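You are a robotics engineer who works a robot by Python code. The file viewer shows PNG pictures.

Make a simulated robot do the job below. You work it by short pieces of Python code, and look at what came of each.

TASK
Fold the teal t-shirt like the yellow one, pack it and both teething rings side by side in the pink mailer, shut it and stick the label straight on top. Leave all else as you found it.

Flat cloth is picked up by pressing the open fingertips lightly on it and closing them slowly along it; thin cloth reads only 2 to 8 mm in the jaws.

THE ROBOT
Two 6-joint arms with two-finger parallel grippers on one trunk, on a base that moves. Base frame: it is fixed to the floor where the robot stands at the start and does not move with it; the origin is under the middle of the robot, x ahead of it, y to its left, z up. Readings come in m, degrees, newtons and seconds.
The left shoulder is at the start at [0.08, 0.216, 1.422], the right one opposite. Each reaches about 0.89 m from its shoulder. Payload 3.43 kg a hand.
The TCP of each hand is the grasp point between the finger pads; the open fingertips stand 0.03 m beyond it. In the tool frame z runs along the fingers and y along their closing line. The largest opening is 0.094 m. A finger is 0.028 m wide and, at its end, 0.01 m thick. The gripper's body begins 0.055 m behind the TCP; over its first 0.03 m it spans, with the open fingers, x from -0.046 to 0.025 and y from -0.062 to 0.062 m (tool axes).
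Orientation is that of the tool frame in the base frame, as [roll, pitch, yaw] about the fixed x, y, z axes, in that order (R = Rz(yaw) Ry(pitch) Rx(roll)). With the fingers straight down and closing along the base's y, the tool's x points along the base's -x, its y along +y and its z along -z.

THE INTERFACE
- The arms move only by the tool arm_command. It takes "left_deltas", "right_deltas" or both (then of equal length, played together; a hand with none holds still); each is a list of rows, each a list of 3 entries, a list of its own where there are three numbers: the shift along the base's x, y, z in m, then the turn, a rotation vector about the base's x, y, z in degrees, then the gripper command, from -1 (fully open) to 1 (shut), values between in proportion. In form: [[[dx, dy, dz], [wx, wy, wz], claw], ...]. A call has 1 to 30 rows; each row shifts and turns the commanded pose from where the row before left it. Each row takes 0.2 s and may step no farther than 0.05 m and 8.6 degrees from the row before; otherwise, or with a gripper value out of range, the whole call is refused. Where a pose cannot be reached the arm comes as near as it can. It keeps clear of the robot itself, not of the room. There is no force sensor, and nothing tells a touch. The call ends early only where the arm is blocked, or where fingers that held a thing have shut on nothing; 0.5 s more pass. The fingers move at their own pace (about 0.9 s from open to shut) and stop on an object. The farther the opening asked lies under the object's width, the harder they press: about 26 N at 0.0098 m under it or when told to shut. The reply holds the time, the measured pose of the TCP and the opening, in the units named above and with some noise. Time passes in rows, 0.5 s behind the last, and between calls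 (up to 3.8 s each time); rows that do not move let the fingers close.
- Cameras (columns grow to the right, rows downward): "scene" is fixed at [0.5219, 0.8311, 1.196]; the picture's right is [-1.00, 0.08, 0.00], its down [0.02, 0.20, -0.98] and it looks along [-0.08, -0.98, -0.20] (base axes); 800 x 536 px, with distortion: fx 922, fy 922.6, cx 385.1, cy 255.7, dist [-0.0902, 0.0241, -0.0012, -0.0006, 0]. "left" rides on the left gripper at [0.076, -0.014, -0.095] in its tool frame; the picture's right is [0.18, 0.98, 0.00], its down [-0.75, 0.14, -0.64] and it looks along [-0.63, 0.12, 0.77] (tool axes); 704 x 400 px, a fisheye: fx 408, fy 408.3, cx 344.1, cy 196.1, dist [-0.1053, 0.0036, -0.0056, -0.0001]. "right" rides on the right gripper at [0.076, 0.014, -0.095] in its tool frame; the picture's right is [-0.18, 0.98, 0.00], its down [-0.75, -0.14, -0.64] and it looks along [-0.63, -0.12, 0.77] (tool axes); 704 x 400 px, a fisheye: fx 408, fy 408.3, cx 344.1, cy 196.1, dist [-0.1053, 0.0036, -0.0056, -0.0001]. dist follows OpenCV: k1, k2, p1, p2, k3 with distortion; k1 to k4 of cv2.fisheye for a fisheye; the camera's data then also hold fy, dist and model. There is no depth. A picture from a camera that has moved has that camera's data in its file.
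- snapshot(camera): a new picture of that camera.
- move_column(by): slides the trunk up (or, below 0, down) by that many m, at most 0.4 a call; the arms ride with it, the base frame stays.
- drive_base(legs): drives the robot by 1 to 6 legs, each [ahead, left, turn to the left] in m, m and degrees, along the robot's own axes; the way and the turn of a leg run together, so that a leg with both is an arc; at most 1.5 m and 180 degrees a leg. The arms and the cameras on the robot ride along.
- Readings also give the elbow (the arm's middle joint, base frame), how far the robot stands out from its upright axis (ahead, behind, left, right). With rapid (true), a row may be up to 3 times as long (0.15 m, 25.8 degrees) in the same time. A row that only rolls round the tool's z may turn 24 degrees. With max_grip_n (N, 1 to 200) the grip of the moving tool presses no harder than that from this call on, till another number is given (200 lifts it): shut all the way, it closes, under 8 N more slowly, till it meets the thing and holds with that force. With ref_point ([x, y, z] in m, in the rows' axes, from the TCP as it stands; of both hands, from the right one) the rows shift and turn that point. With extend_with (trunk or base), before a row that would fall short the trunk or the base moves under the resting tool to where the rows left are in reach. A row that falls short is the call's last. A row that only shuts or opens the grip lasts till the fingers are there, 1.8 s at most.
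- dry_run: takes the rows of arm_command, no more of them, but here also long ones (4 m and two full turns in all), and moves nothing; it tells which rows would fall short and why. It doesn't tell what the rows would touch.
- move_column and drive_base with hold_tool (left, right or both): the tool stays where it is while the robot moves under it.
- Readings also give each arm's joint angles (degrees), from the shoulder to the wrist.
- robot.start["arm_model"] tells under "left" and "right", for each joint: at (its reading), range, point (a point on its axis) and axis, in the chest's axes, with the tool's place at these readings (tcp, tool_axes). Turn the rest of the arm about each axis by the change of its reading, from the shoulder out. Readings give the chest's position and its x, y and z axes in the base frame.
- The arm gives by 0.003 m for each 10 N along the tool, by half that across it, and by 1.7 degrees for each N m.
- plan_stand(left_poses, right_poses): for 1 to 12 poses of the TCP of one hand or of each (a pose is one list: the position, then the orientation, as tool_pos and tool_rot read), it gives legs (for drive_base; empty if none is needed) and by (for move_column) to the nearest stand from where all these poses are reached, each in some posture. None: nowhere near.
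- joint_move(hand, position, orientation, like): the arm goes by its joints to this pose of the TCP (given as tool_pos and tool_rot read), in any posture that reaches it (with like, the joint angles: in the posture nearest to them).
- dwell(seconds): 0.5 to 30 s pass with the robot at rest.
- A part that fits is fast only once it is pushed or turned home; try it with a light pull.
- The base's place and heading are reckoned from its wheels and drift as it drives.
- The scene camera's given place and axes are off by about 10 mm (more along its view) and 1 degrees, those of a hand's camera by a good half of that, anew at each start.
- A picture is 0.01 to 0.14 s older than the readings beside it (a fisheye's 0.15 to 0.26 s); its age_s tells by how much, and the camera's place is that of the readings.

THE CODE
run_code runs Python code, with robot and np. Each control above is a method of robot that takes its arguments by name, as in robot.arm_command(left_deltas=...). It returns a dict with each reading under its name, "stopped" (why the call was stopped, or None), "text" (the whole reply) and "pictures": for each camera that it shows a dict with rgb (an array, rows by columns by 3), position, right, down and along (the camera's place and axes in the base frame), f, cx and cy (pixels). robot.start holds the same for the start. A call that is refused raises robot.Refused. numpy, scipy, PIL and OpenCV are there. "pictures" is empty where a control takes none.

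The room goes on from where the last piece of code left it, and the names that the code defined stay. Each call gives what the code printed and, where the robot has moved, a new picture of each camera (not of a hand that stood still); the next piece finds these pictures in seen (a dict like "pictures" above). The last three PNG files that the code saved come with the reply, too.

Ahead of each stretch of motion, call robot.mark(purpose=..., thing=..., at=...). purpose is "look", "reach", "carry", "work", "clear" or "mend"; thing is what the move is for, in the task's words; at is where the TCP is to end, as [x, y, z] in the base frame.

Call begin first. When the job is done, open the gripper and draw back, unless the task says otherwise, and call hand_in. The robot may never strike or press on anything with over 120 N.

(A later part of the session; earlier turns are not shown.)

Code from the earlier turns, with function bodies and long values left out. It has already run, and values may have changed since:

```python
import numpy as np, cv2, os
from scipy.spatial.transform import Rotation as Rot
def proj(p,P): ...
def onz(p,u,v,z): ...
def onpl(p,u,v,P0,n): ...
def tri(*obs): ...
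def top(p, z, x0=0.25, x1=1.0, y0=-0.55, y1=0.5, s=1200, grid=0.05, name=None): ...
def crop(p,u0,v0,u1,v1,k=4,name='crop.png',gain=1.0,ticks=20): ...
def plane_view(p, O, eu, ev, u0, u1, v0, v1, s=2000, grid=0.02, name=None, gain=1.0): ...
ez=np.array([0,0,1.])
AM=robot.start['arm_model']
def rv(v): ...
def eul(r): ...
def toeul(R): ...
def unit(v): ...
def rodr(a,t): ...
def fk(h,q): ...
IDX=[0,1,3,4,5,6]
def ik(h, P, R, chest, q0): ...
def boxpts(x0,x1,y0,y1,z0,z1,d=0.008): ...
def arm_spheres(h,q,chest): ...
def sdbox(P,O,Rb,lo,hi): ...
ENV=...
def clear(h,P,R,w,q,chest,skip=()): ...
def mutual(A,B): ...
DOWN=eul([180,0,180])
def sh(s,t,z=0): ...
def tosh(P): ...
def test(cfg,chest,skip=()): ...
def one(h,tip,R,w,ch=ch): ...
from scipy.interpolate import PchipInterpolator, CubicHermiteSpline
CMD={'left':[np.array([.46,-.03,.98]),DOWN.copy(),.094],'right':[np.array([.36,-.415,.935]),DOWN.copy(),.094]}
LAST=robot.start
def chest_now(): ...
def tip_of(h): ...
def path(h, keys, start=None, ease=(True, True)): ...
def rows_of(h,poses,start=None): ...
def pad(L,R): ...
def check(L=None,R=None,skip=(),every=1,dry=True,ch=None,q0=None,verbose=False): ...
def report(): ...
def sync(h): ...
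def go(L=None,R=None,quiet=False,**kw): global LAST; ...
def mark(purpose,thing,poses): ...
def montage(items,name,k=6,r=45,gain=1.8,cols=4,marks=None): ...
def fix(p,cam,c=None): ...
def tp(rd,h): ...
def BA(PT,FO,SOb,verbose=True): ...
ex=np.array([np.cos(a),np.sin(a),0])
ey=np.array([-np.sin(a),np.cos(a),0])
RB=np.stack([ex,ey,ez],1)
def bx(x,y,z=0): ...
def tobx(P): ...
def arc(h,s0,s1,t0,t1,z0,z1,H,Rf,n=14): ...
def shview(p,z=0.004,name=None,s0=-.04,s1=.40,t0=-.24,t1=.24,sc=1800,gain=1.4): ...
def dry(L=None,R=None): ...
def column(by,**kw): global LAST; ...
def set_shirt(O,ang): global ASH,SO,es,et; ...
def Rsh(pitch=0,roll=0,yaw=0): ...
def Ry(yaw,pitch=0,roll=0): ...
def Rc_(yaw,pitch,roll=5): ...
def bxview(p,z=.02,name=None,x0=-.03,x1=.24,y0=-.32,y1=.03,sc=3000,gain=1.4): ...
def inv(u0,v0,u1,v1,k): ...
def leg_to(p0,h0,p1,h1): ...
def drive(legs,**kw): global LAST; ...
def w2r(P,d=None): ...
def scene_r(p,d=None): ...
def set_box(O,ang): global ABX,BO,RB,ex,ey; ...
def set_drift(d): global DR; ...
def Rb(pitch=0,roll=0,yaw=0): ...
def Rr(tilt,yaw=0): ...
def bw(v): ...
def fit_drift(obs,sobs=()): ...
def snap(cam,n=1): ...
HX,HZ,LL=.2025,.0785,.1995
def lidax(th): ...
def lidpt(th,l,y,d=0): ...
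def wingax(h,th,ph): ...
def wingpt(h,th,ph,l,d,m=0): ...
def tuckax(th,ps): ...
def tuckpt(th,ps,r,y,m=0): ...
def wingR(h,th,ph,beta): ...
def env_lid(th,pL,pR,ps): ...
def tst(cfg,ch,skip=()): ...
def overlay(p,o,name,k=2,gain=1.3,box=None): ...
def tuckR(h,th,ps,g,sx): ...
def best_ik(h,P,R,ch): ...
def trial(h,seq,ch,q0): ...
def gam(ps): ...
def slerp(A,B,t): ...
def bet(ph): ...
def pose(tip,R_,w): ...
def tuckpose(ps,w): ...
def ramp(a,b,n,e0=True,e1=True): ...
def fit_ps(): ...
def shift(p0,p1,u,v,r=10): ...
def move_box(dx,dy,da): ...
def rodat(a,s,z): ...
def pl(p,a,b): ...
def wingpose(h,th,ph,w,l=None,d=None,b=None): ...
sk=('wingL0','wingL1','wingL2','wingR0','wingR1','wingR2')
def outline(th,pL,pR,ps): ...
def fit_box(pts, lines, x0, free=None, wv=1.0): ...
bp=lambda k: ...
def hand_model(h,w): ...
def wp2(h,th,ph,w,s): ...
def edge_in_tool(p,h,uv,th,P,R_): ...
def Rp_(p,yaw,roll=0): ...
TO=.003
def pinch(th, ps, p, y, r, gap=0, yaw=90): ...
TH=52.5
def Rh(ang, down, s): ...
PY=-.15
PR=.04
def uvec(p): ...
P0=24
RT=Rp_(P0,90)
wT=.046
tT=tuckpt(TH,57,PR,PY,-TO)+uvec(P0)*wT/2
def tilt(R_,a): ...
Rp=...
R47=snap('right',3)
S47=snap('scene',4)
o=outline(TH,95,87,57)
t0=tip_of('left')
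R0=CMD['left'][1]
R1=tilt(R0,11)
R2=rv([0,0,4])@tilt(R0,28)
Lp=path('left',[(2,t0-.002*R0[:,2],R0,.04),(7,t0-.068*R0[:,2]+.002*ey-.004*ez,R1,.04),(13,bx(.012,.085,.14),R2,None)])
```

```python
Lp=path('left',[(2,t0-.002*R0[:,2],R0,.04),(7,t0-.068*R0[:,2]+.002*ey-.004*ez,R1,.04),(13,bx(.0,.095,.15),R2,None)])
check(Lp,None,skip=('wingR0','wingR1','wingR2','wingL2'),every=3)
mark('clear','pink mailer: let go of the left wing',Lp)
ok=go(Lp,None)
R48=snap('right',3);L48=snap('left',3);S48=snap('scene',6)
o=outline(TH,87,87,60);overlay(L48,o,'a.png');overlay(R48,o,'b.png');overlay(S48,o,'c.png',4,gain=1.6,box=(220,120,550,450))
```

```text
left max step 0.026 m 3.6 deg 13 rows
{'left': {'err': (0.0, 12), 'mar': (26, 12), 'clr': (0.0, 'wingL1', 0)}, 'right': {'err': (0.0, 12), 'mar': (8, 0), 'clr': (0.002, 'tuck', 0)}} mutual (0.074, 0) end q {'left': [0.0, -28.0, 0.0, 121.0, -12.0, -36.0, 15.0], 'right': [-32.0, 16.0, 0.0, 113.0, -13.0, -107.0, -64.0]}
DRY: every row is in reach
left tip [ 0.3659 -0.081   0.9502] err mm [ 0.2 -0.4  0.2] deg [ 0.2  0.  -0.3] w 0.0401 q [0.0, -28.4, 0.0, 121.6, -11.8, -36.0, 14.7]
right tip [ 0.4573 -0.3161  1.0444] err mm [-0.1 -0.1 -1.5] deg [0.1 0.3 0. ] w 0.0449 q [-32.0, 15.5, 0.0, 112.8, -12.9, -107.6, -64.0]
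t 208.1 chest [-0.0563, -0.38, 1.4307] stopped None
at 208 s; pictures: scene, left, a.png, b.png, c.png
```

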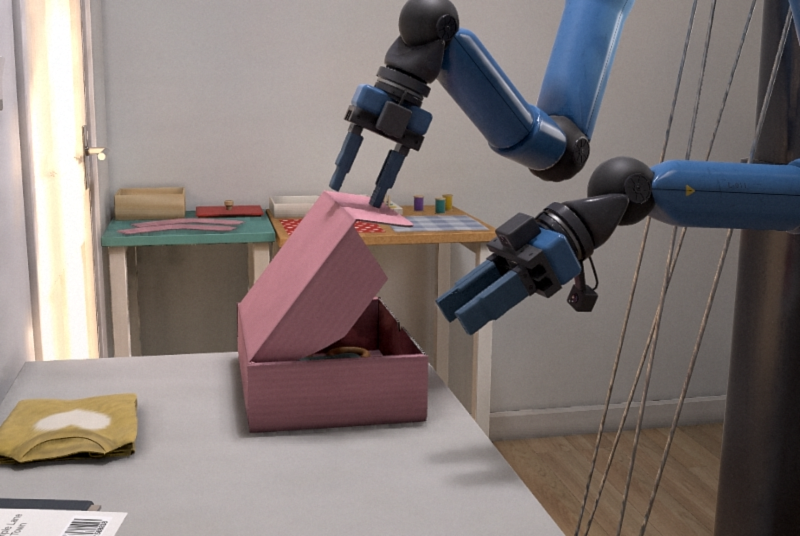

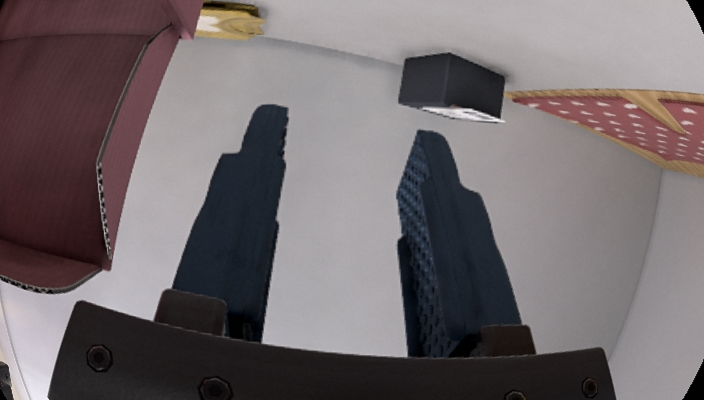

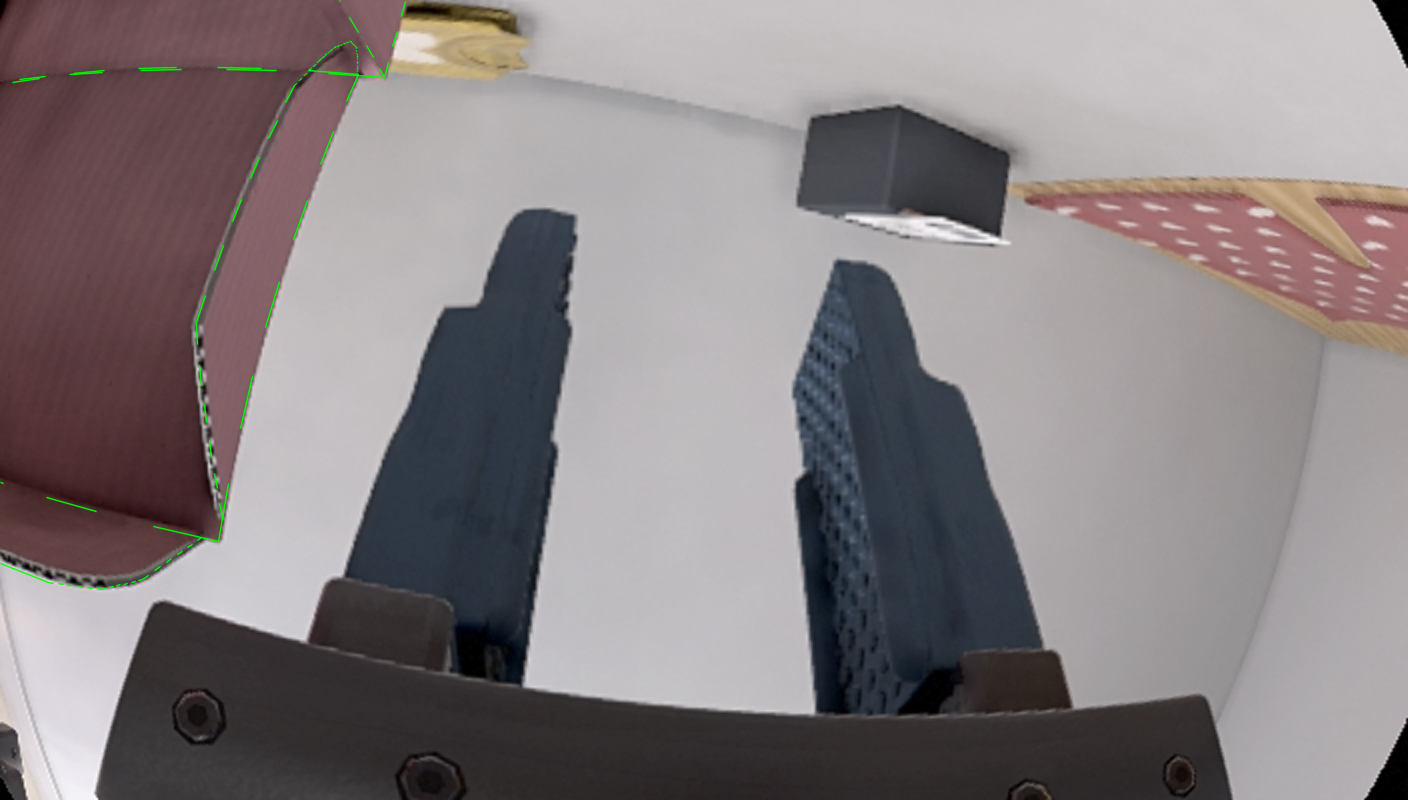

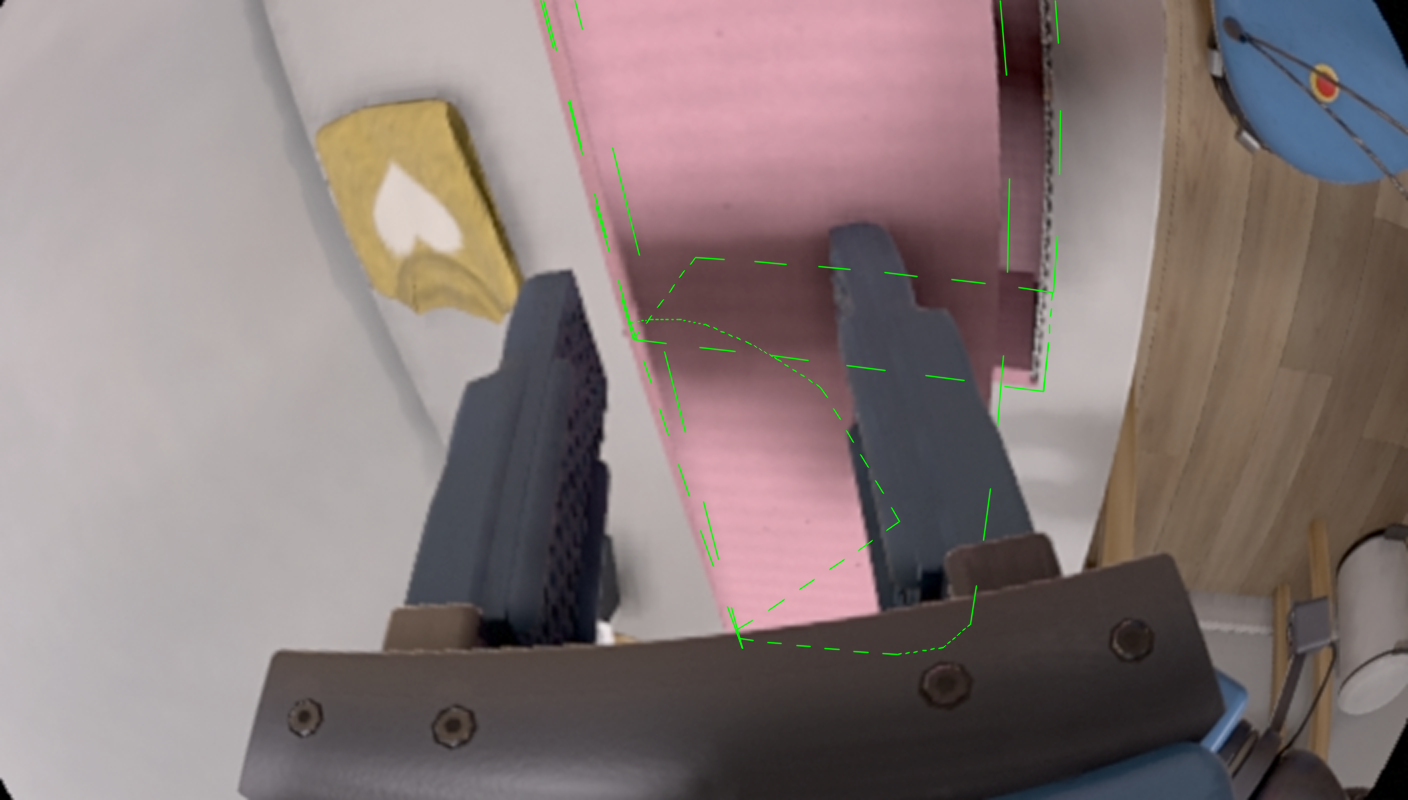

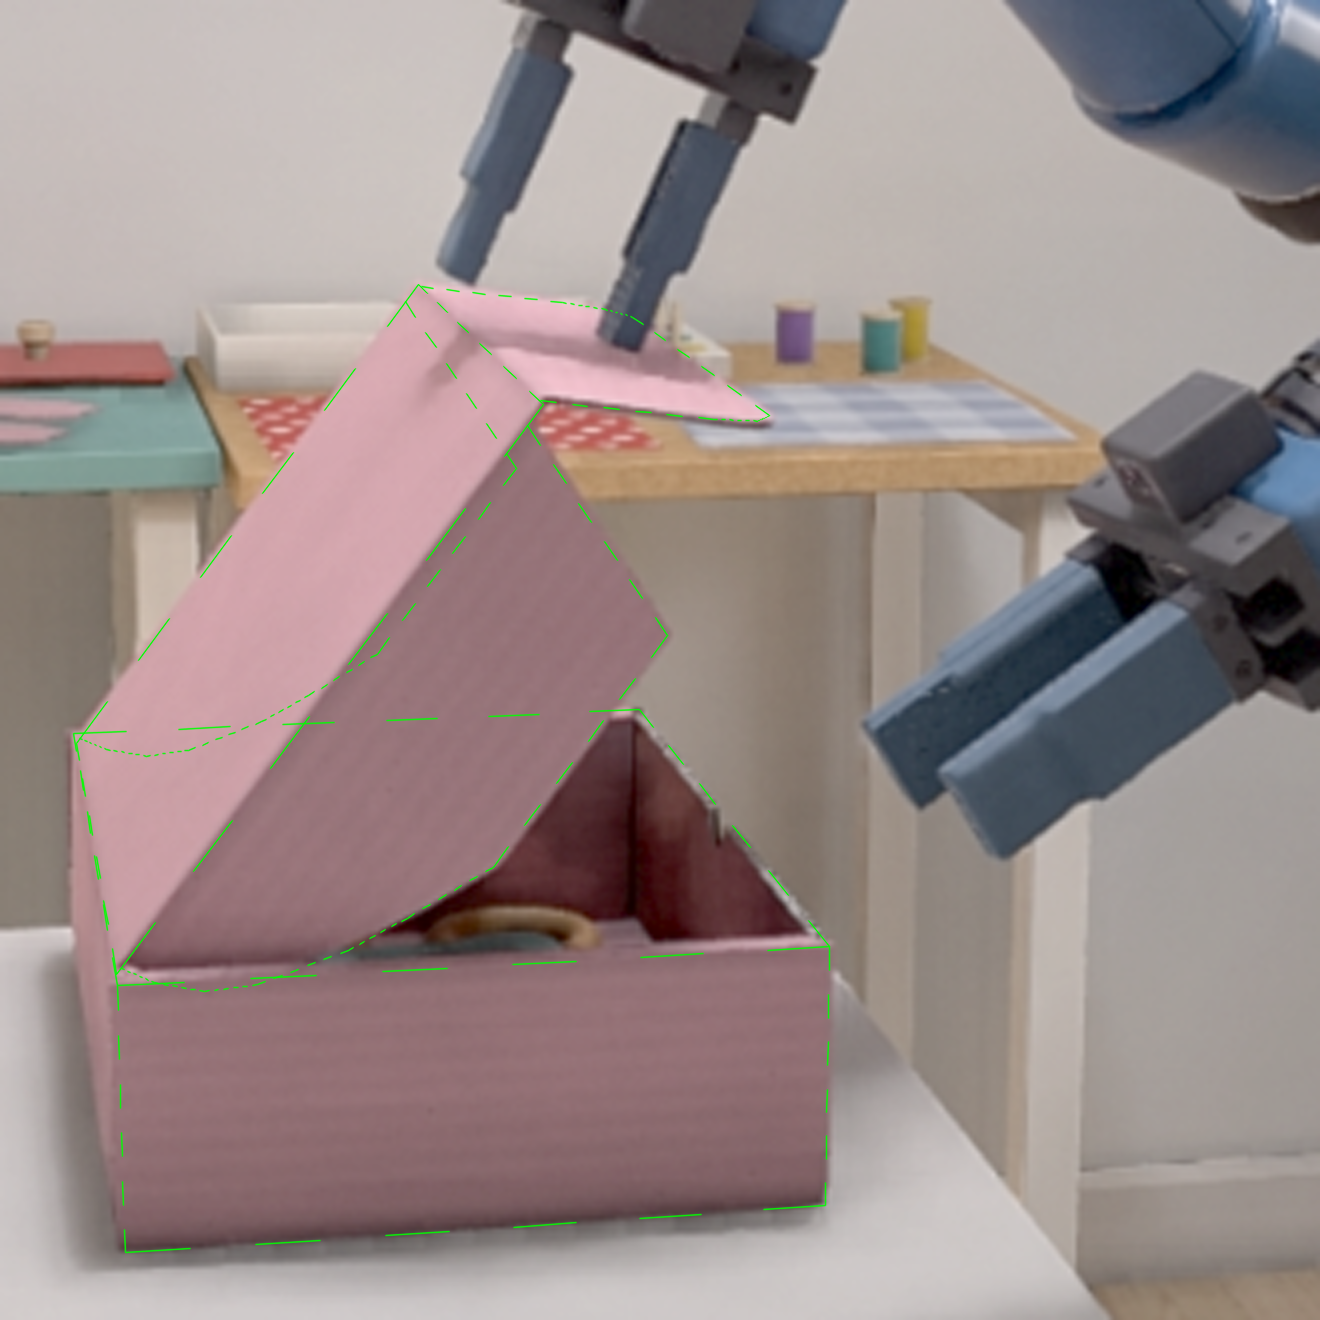

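```python
move_box(.0008,0,0);TO=.002;WP=.046
def pinch2(th,ps,p,r=PR):
    F=tuckpt(th,ps,r,PY,-TO);u=uvec(p);Lx,N=lidax(th);G=F+u*.045
    return pose(F+u*.0225,Rp_(p,90),WP),-(G-lidpt(th,0,PY))@N-TO,LL-(G-lidpt(th,0,PY))@Lx
K=np.array([(0,52.5,57,24),(3,52,75,24),(5.5,50,90,24),(8,47,102,21.5),(11,42.5,112,17.7),(13,38,112,22),(17,30,112,30)])
sp=PchipInterpolator(K[:,0],K[:,1:]);Rp=[]
for i in range(1,18):
    th,ps,p=sp(i);po,g,b=pinch2(th,ps,p);Rp.append(po);print(i,np.round([th,ps,p],1),'rear gap %.4f b %.4f'%(g,b))
env_lid(30,87,87,112);check(None,Rp,skip=sk+('lid','tuck','tuck2'),every=2)
```

```text
1 [52.4 63.  24. ] rear gap 0.0070 b -0.0094
2 [52.3 69.  24. ] rear gap 0.0051 b -0.0055
3 [52. 75. 24.] rear gap 0.0035 b -0.0014
4 [51.4 81.2 24. ] rear gap 0.0023 b 0.0032
5 [50.5 87.2 24. ] rear gap 0.0015 b 0.0081
6 [49.5 92.6 23.8] rear gap 0.0011 b 0.0128
7 [48.3 97.6 22.8] rear gap 0.0007 b 0.0179
8 [ 47.  102.   21.5] rear gap 0.0003 b 0.0229
9 [ 45.6 106.4  20. ] rear gap 0.0001 b 0.0279
10 [ 44.2 110.3  18.4] rear gap -0.0003 b 0.0327
11 [ 42.5 112.   17.7] rear gap -0.0008 b 0.0355
12 [ 40.3 112.   19.3] rear gap -0.0010 b 0.0359
13 [ 38. 112.  22.] rear gap -0.0009 b 0.0356
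14 [ 35.9 112.   24.1] rear gap -0.0009 b 0.0357
15 [ 33.9 112.   26.1] rear gap -0.0009 b 0.0357
16 [ 31.9 112.   28.1] rear gap -0.0009 b 0.0357
17 [ 30. 112.  30.] rear gap -0.0009 b 0.0356
right max step 0.008 m 2.7 deg 17 rows
{'left': {'err': (0.0, 16), 'mar': (26, 0), 'clr': (0.088, 'wallL', 0)}, 'right': {'err': (0.0, 16), 'mar': (8, 0), 'clr': (0.056, 'wallF', 16)}} mutual (0.131, 16) end q {'left': [-0.0, -28.0, 0.0, 121.0, -12.0, -36.0, 15.0], 'right': [-36.0, 4.0, 0.0, 108.0, -17.0, -87.0, -57.0]}
DRY: every row is in reach
at 208 s; pictures: scene
```

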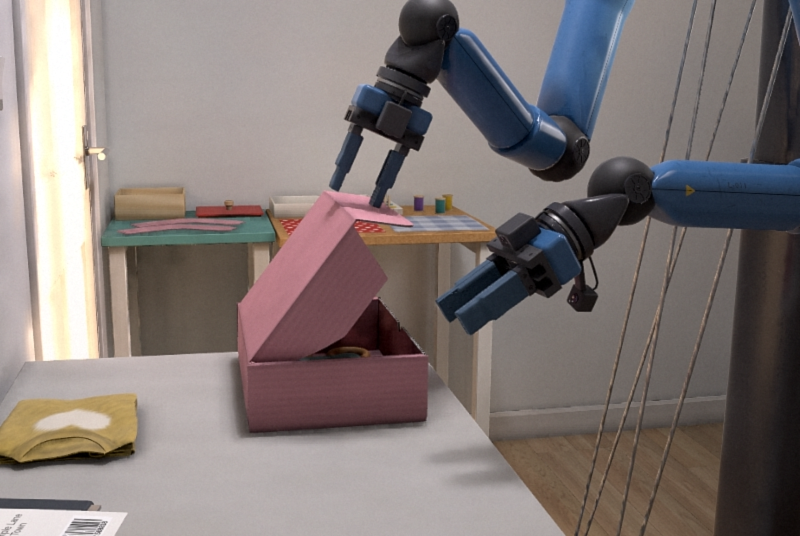

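```python
mark('work','pink mailer: bend the tuck flap in',Rp[:12])
ok=go(None,Rp[:12])
R49=snap('right',3);L49=snap('left',3);S49=snap('scene',6)
o=outline(40.3,88,88,112);overlay(L49,o,'a.png');overlay(R49,o,'b.png');overlay(S49,o,'c.png',4,gain=1.6,box=(220,120,550,450))
```

```text
left tip [ 0.3653 -0.081   0.9502] err mm [-0.4 -0.5  0.2] deg [ 0.2  0.  -0.2] w 0.0401 q [-0.1, -28.4, 0.0, 121.5, -12.1, -36.0, 15.0]
right tip [ 0.4527 -0.3165  0.9774] err mm [-0.7  0.  -0.3] deg [-0.   0.2 -0.1] w 0.0451 q [-31.0, 13.0, 0.0, 104.4, -9.9, -100.8, -62.0]
t 211.0 chest [-0.0571, -0.38, 1.4307] stopped None
at 211 s; pictures: scene, right, a.png, b.png, c.png
```

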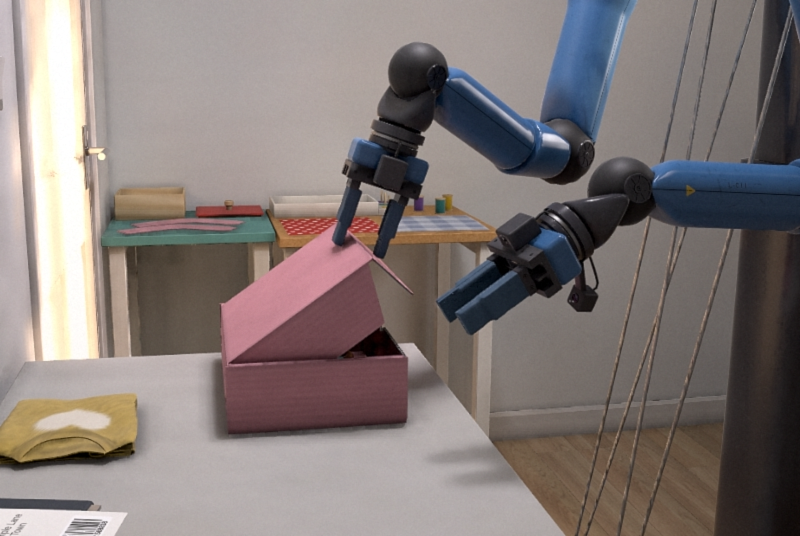

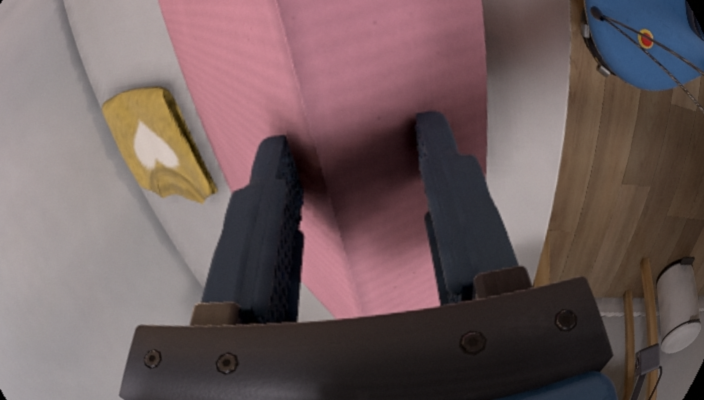

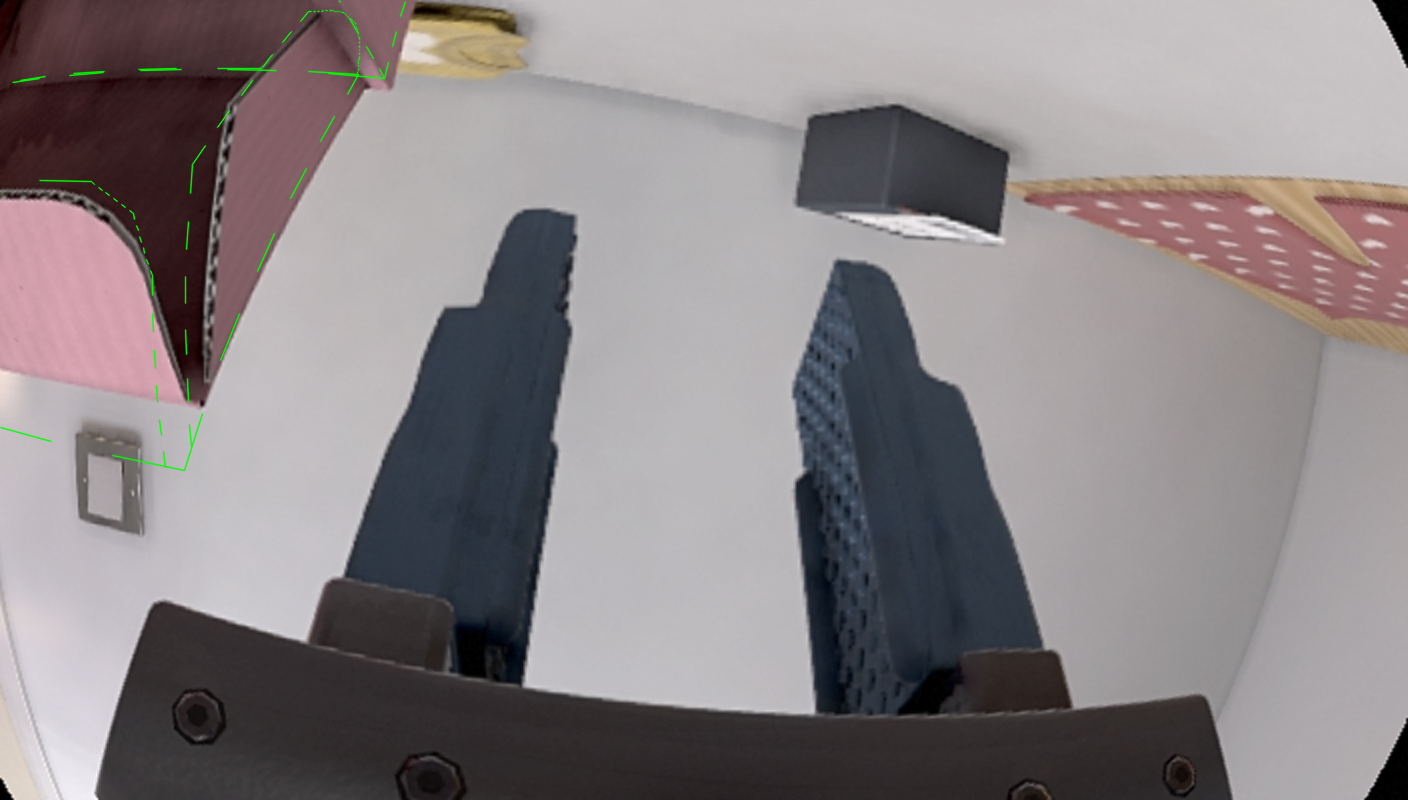

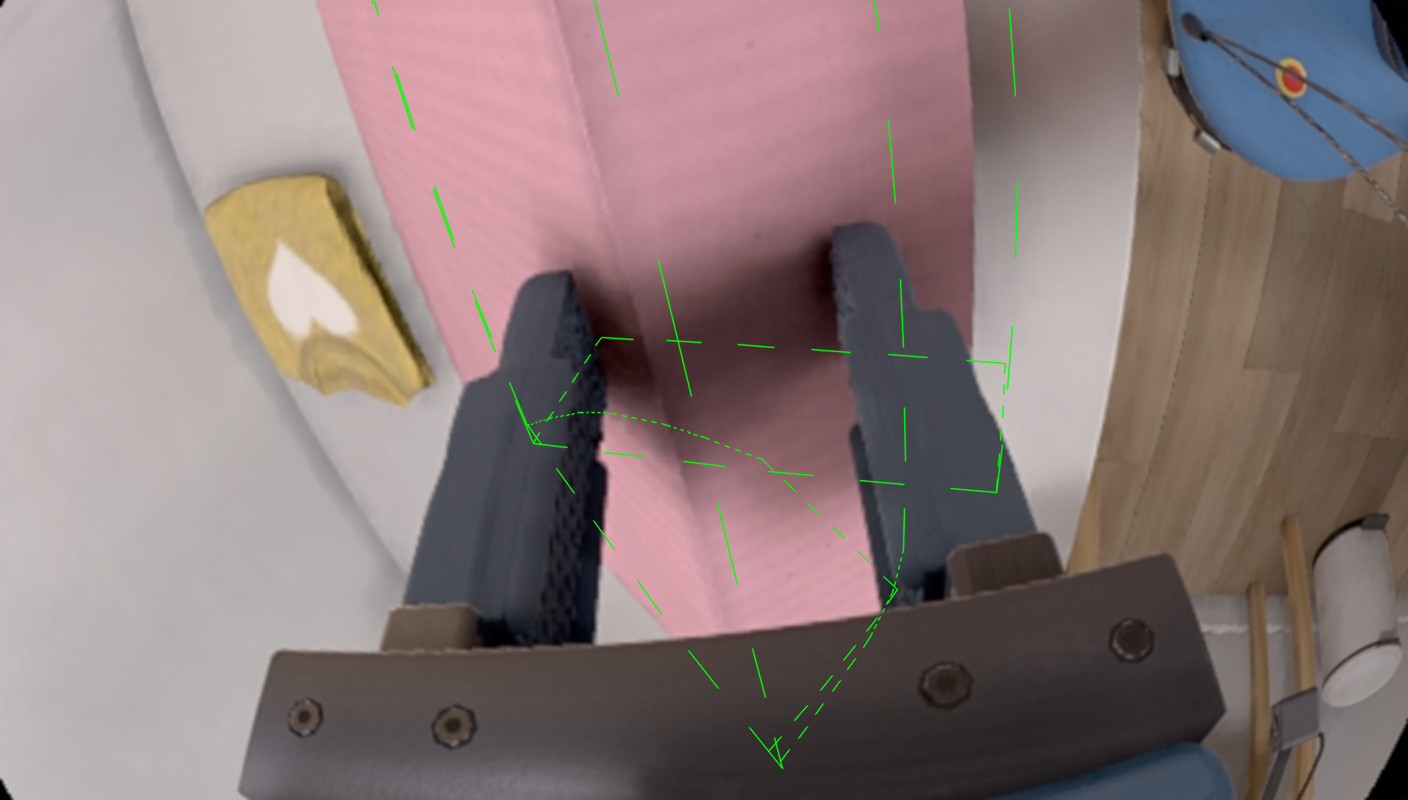

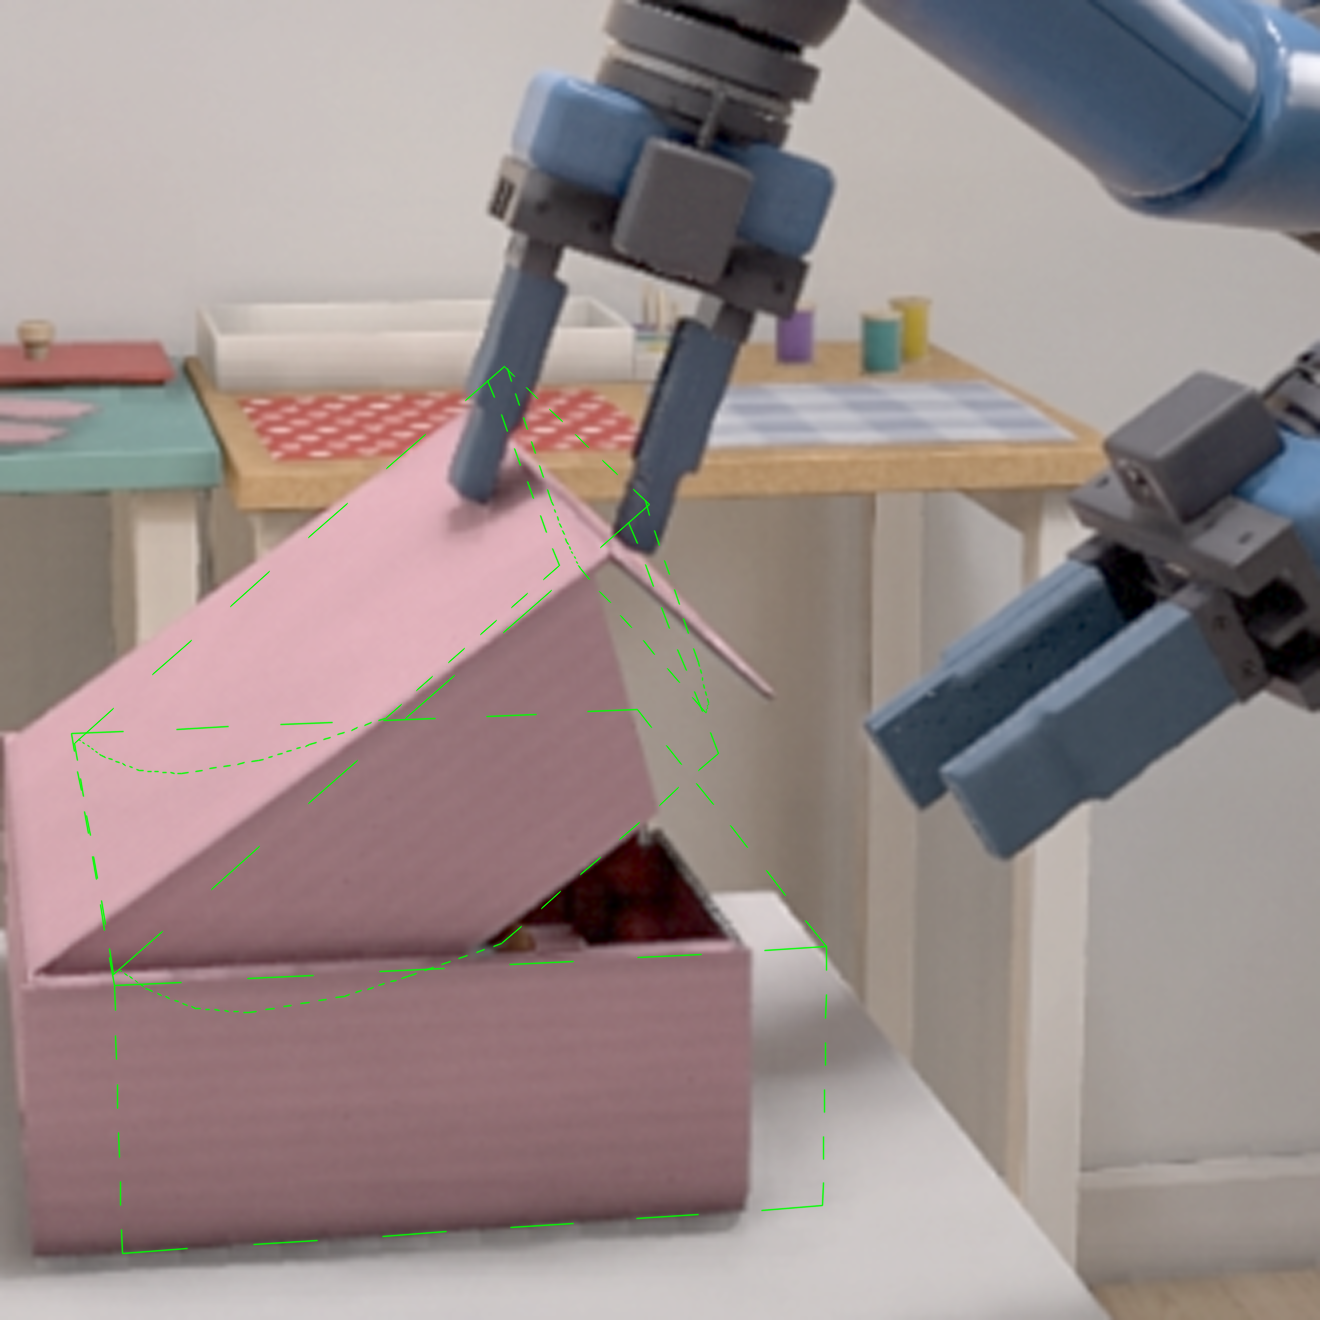

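```python
S49=snap('scene',8)
montage([(S49,407,422),(S49,408,357),(S49,228,433),(S49,227,367),(S49,372,258),(S49,336,224),(S49,413,294),(S49,222,304)],'a.png',k=11,r=16,gain=1.8)
crop(S49,310,200,430,320,10,'b.png',1.5,10)
```

```text
at 211 s; pictures: a.png, b.png
```

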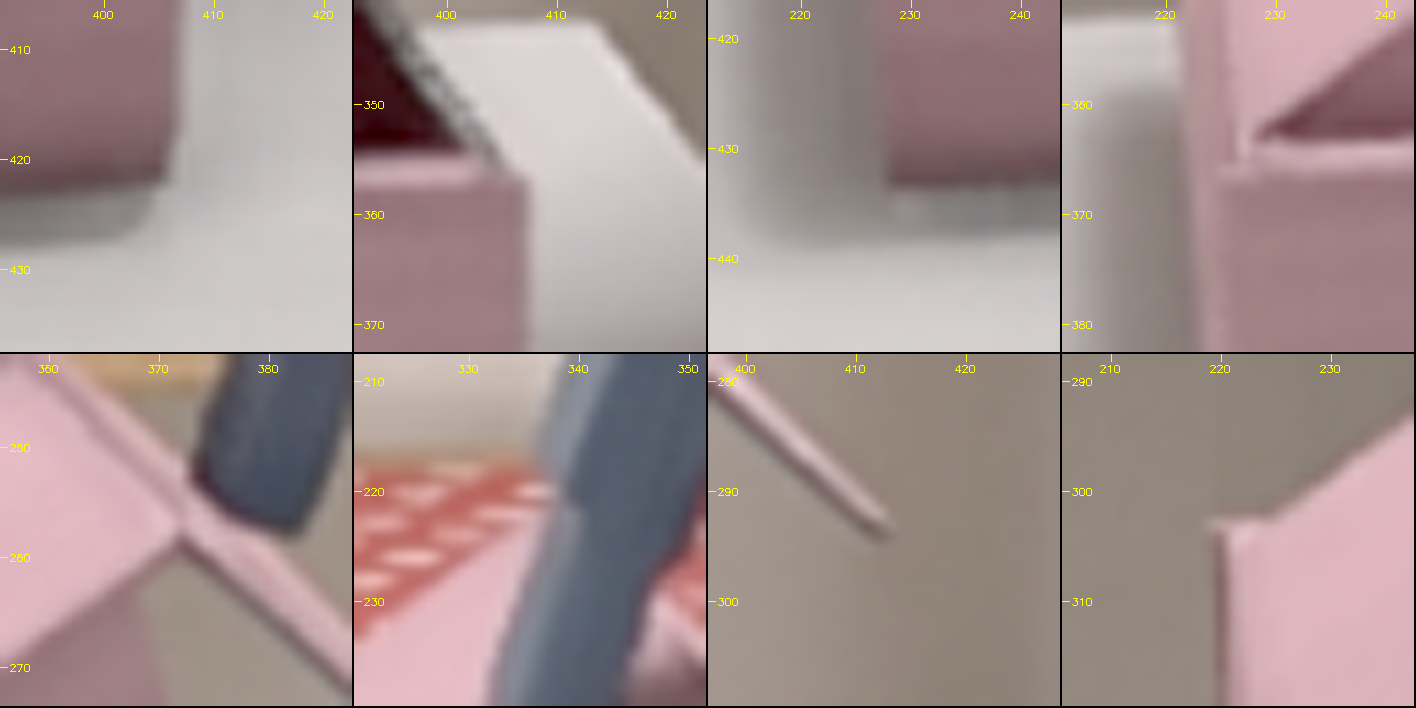

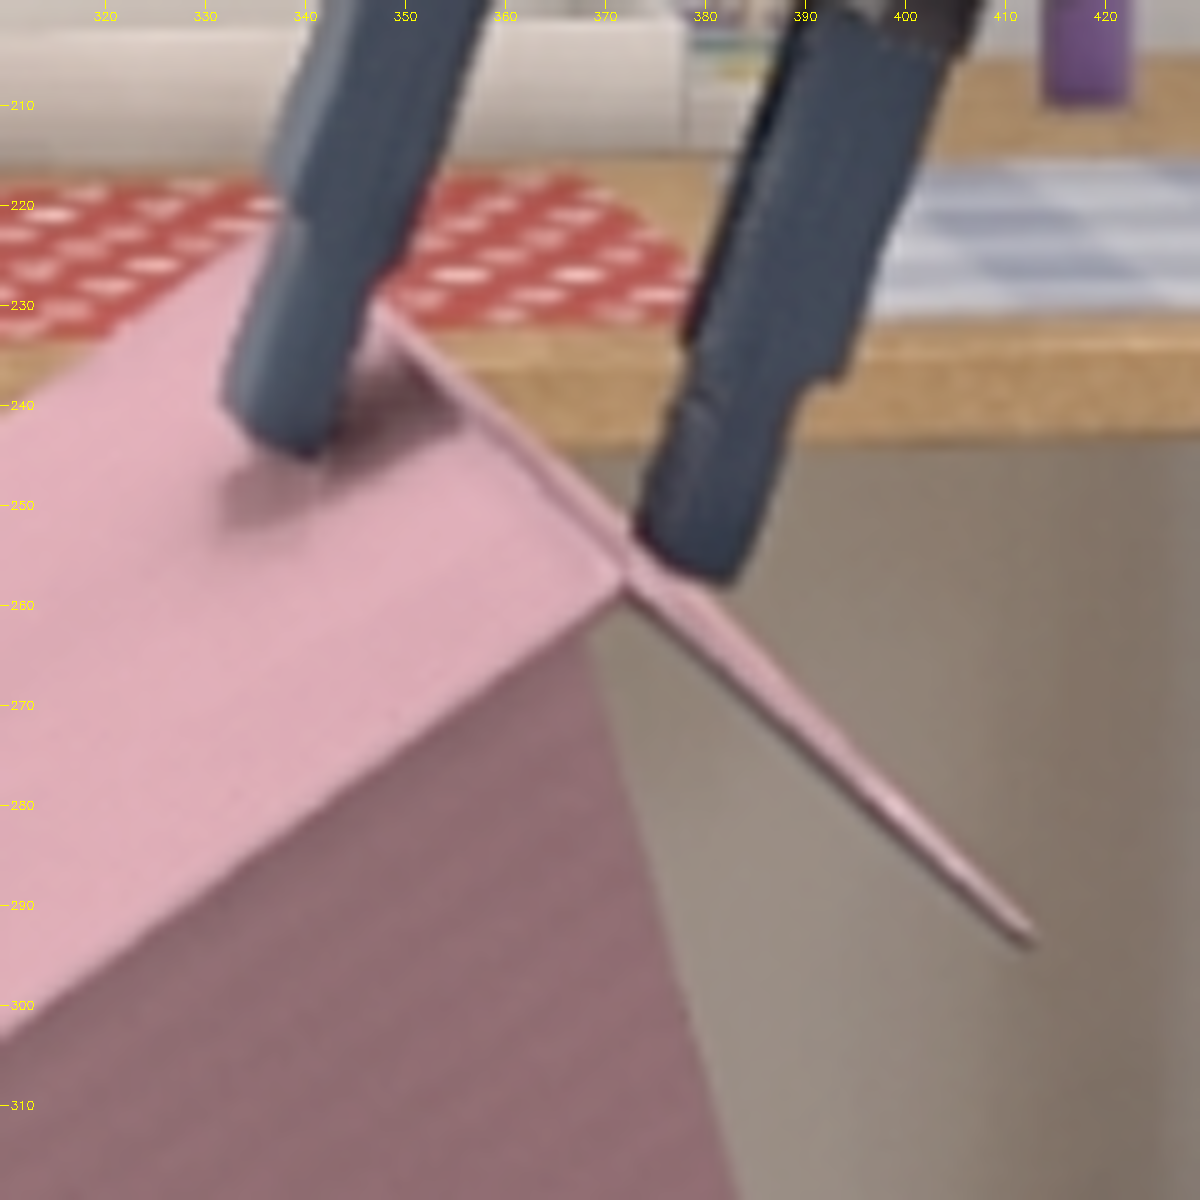

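```python
pts=[(S49,bp('FLb'),(406,422)),(S49,bp('FLt'),(407.3,357)),(S49,bp('BLb'),(227.8,433.6)),(S49,bp('BLt'),(225.3,366.5)),(S49,bp('BRt'),(219.3,302.7)),
 (S49,lambda x:lidpt(x[3],LL,-.013),(372.2,257.8)),(S49,lambda x:tuckpt(x[3],x[6],.071,-.038),(412.8,293.6)),
 (L49,lambda x:lidpt(x[3],LL,-.013),(101,202)),(L49,lambda x:wingpt('left',x[3],x[4],.168,.068),(115.5,53)),(L49,bp('BLt'),(196,44))]
lines=[(R49,lambda x:(lidpt(x[3],LL,-.013,-.0015),lidpt(x[3],LL,-.27,-.0015)),[(277,2),(305,115),(362,300)]),
 (R49,lambda x:(tuckpt(x[3],x[6],.071,-.04,-.0015),tuckpt(x[3],x[6],.071,-.25,-.0015)),[(483,5),(486.5,140)])]
x=fit_box(pts,lines,[.024,0,0,35,88,88,78],free=[0,1,2,3,4,6]);move_box(*x[:3]);TH,PS=x[3],x[6]
env_lid(TH,88,88,PS)
P,R_,w=CMD['right'];u=uvec(19.3)
F=tip_of('right')-u*.0225;G=tip_of('right')+u*.0225
T,M=tuckax(TH,PS);Lx,N=lidax(TH);A=lidpt(TH,LL,PY)
print('front r,m',(F-A)@T,(F-A)@M,'rear b,n',-(G-A)@Lx,(G-A)@N,'y',tobx(F)[1])
o=outline(TH,88,88,PS);overlay(L49,o,'a.png');overlay(R49,o,'b.png')
for k in('yellow','printer','backwall'): 
    e=ENV[k];print(k,[tobx(e[0]+e[1]@np.array([a,b,c])).round(3).tolist() for a in(e[2][0],e[3][0]) for b in(e[2][1],e[3][1]) for c in(e[3][2],)])
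ch=chest_now();print(tobx(np.array(ch[:3])))
```

```text
fit [ 2.35000e-02  1.20000e-03 -2.92000e-02  3.51244e+01  8.93988e+01
  8.80000e+01  7.87770e+01] 
res [-0.2  0.7 -0.8  0.7  1.3  0.9  1.5  0.9  1.3  1.  -1.3  0.7 -2.7  0.3
 -0.7 -0.1  0.  -0.2  0.3 -0.   0.6 -1.2  4.1  0.3 -1.7]
front r,m 0.03526589805123184 -0.001844988938165948 rear b,n 0.017506474407414784 -0.0023682738287474675 y -0.1512
yellow [[0.28, -0.117, 0.02], [0.303, 0.082, 0.02], [0.439, -0.135, 0.02], [0.462, 0.064, 0.02]]
printer [[0.318, 0.302, 0.073], [0.342, 0.417, 0.073], [0.426, 0.279, 0.073], [0.45, 0.395, 0.073]]
backwall [[0.501, -2.002, 2.0], [0.502, 1.998, 2.0], [0.671, -2.002, 2.0], [0.672, 1.998, 2.0]]
[-0.4808 -0.1515  0.6307]
at 211 s; pictures: a.png, b.png
```

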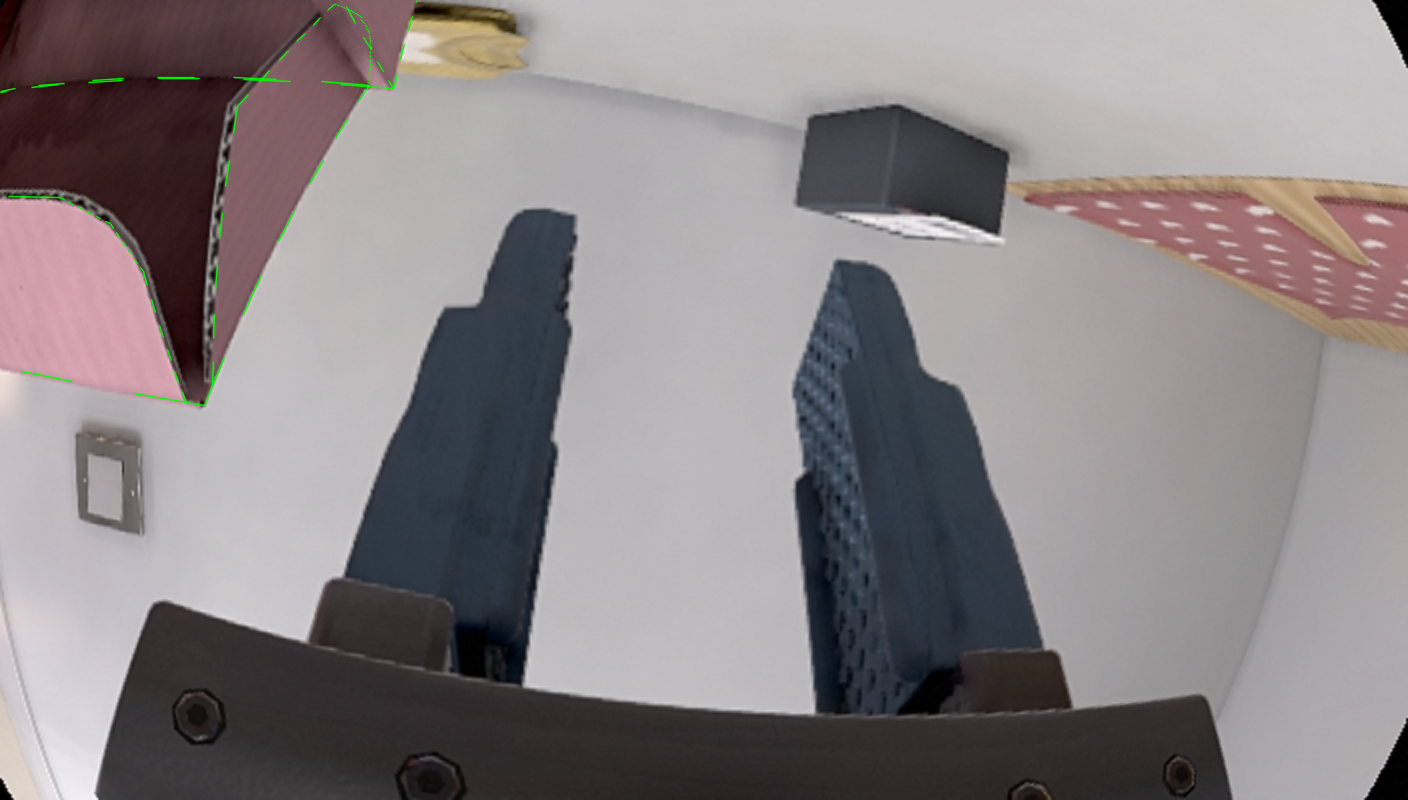

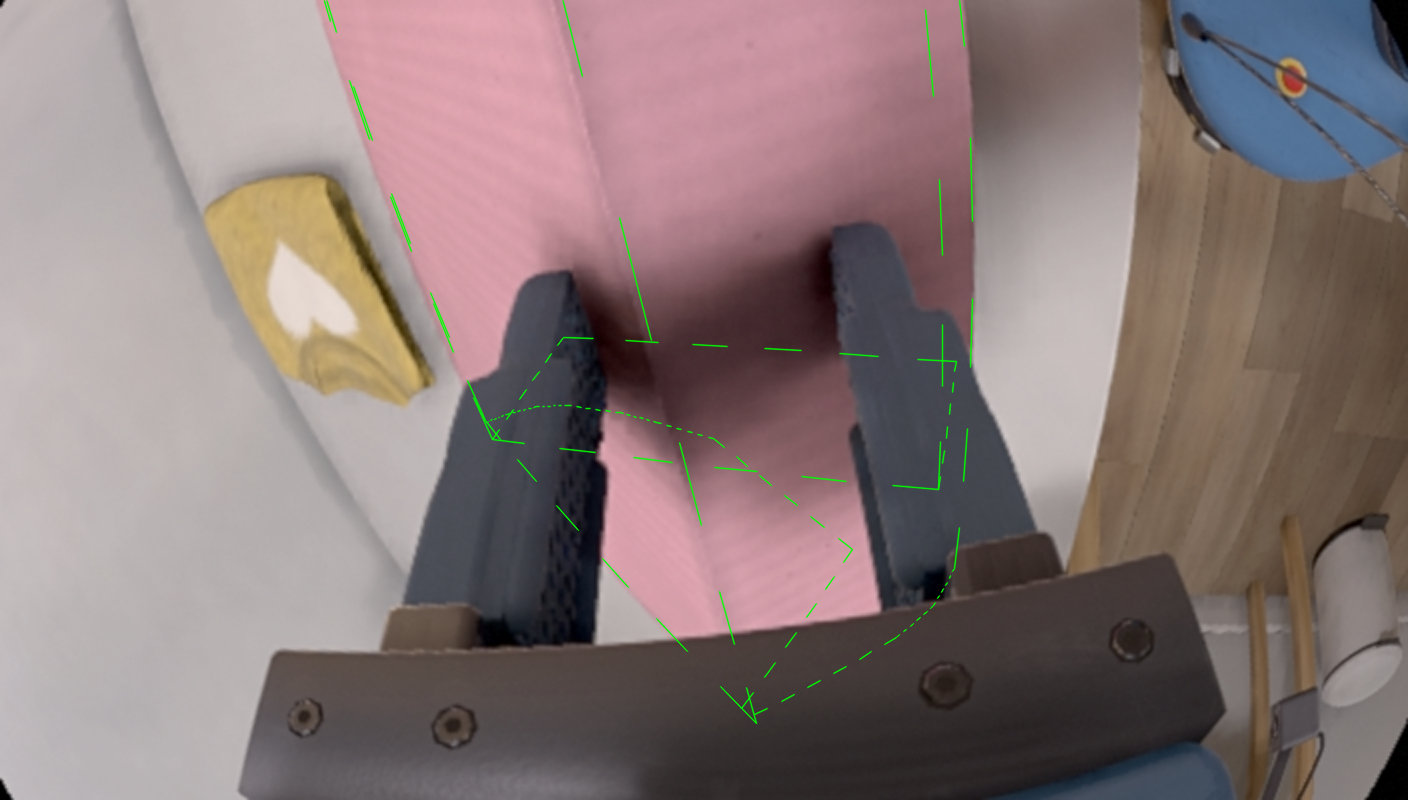

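```python
env_lid(38,88,88,PS)
def brace(p,roll,yaw,w,yc,depth=.022):
    R_=rv([0,0,ABX])@rv([0,-p,0])@rv([roll,0,0])@rv([0,0,yaw])@DOWN
    f,b=hand_model('left',w);fb=(f@R_.T)@RB   # box axes, about the TCP
    zmin=fb[:,2].min();dz=.079-depth-zmin;lo=fb[fb[:,2]+dz<=.0805]
    j=lo[:,0].argmin();near=lo[lo[:,0]<lo[j,0]+.001]
    return bx(.204-lo[j,0],yc-near[:,1].mean(),dz),R_
ch=chest_now();SR=clear('right',*CMD['right'],LAST['right_joint angles'],ch)[1];out=[]
for p in(10,16,22,28,34):
  for roll in(0,-15,-30,-45):
    for yaw in(0,-30,-60,-90,-120,-150,180,90):
      for w in(.0,.05):
        P,R_=brace(p,roll,yaw,w,-.135)
        q,e,m=ik('left',P,R_,ch,[0,40,0,50,20,-80,yaw*-1.0 if abs(yaw)<170 else 150])
        if e>1e-3 or q[3]<15: continue
        q[6]=(q[6]+180)%360-180;rg=np.array(AM['left']['range']);m=np.minimum(q-rg[:,0],rg[:,1]-q)[IDX].min()
        c,S=clear('left',P,R_,w,q,ch,skip=('back_','wallL','wallR','wingL0','wingR0'));f,b=hand_model('left',w)
        cl=min(sdbox(b@R_.T+P,*ENV['lid']).min(),min(v for k,v in c.items() if k!='lid'))
        out.append((min(cl,.015)*1000+min(m,20)*.3+min(mutual(S,SR),.04)*200,p,roll,yaw,w,q[IDX].round(0).tolist(),round(m),round(cl,3),round(c['lid'],3),round(mutual(S,SR),3)))
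out.sort(reverse=True)
for o_ in out[:25]: print(o_[1:])
```

```text
(16, -15, 180, 0.05, [-15.0, 44.0, 32.0, 12.0, -58.0, -172.0], 0, np.float64(0.016), np.float64(0.001), np.float64(0.015))
(16, -30, 180, 0.05, [-13.0, 48.0, 21.0, 33.0, -52.0, 172.0], 0, np.float64(0.012), np.float64(0.001), np.float64(0.03))
(16, -15, 180, 0.0, [-15.0, 46.0, 27.0, 13.0, -55.0, -173.0], -1, np.float64(0.012), np.float64(0.001), np.float64(0.017))
(22, -15, -60, 0.05, [-14.0, 46.0, 27.0, 13.0, -49.0, -55.0], 25, np.float64(0.004), np.float64(-0.001), np.float64(0.024))
(22, -15, 90, 0.05, [-15.0, 45.0, 31.0, 12.0, -51.0, 96.0], 29, np.float64(0.004), np.float64(-0.001), np.float64(0.018))
(22, -15, -90, 0.05, [-15.0, 45.0, 31.0, 12.0, -51.0, -84.0], 29, np.float64(0.004), np.float64(-0.001), np.float64(0.018))
(22, -30, 90, 0.0, [-11.0, 42.0, 31.0, 33.0, -51.0, 79.0], 29, np.float64(-0.001), np.float64(-0.001), np.float64(0.042))
(22, -30, -90, 0.0, [-11.0, 42.0, 31.0, 33.0, -51.0, -101.0], 29, np.float64(-0.001), np.float64(-0.001), np.float64(0.042))
(22, -30, -30, 0.05, [-7.0, 44.0, 28.0, 35.0, -53.0, -46.0], 26, np.float64(-0.001), np.float64(-0.001), np.float64(0.078))
(28, -30, -90, 0.05, [-11.0, 43.0, 29.0, 36.0, -46.0, -106.0], 27, np.float64(-0.001), np.float64(-0.001), np.float64(0.048))
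(28, -30, 90, 0.05, [-11.0, 43.0, 29.0, 36.0, -46.0, 74.0], 27, np.float64(-0.001), np.float64(-0.001), np.float64(0.048))
(28, -30, -120, 0.05, [-11.0, 42.0, 32.0, 35.0, -46.0, -135.0], 30, np.float64(-0.001), np.float64(-0.001), np.float64(0.043))
(28, -30, 90, 0.0, [-11.0, 36.0, 39.0, 34.0, -48.0, 77.0], 37, np.float64(-0.001), np.float64(-0.001), np.float64(0.045))
(28, -30, -90, 0.0, [-11.0, 36.0, 39.0, 34.0, -48.0, -103.0], 37, np.float64(-0.001), np.float64(-0.001), np.float64(0.045))
(22, -15, -120, 0.05, [-15.0, 46.0, 27.0, 12.0, -49.0, -114.0], 25, np.float64(0.003), np.float64(-0.001), np.float64(0.016))
(28, -30, -30, 0.0, [-10.0, 36.0, 40.0, 34.0, -49.0, -45.0], 38, np.float64(-0.001), np.float64(-0.001), np.float64(0.055))
(34, -30, 0, 0.0, [-11.0, 32.0, 45.0, 35.0, -45.0, -17.0], 43, np.float64(-0.001), np.float64(-0.001), np.float64(0.051))
(22, -30, -60, 0.0, [-11.0, 45.0, 25.0, 35.0, -49.0, -74.0], 23, np.float64(-0.001), np.float64(-0.001), np.float64(0.05))
(34, -30, -30, 0.05, [-8.0, 36.0, 38.0, 38.0, -44.0, -53.0], 36, np.float64(-0.001), np.float64(-0.001), np.float64(0.07))
(34, -30, 90, 0.0, [-11.0, 33.0, 44.0, 35.0, -44.0, 74.0], 42, np.float64(-0.001), np.float64(-0.001), np.float64(0.045))
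(34, -30, -90, 0.0, [-11.0, 33.0, 44.0, 35.0, -44.0, -106.0], 42, np.float64(-0.001), np.float64(-0.001), np.float64(0.045))
(22, -30, -120, 0.0, [-9.0, 40.0, 34.0, 34.0, -53.0, -133.0], 32, np.float64(-0.001), np.float64(-0.001), np.float64(0.063))
(28, -45, 180, 0.05, [-9.0, 40.0, 30.0, 56.0, -52.0, 147.0], 25, np.float64(-0.001), np.float64(-0.001), np.float64(0.064))
(28, -45, 0, 0.05, [-9.0, 40.0, 30.0, 56.0, -52.0, -33.0], 28, np.float64(-0.001), np.float64(-0.001), np.float64(0.05))
(34, -30, -120, 0.05, [-11.0, 38.0, 38.0, 36.0, -43.0, -138.0], 34, np.float64(-0.001), np.float64(-0.001), np.float64(0.047))
at 211 s; pictures: none, as the robot has not moved
```

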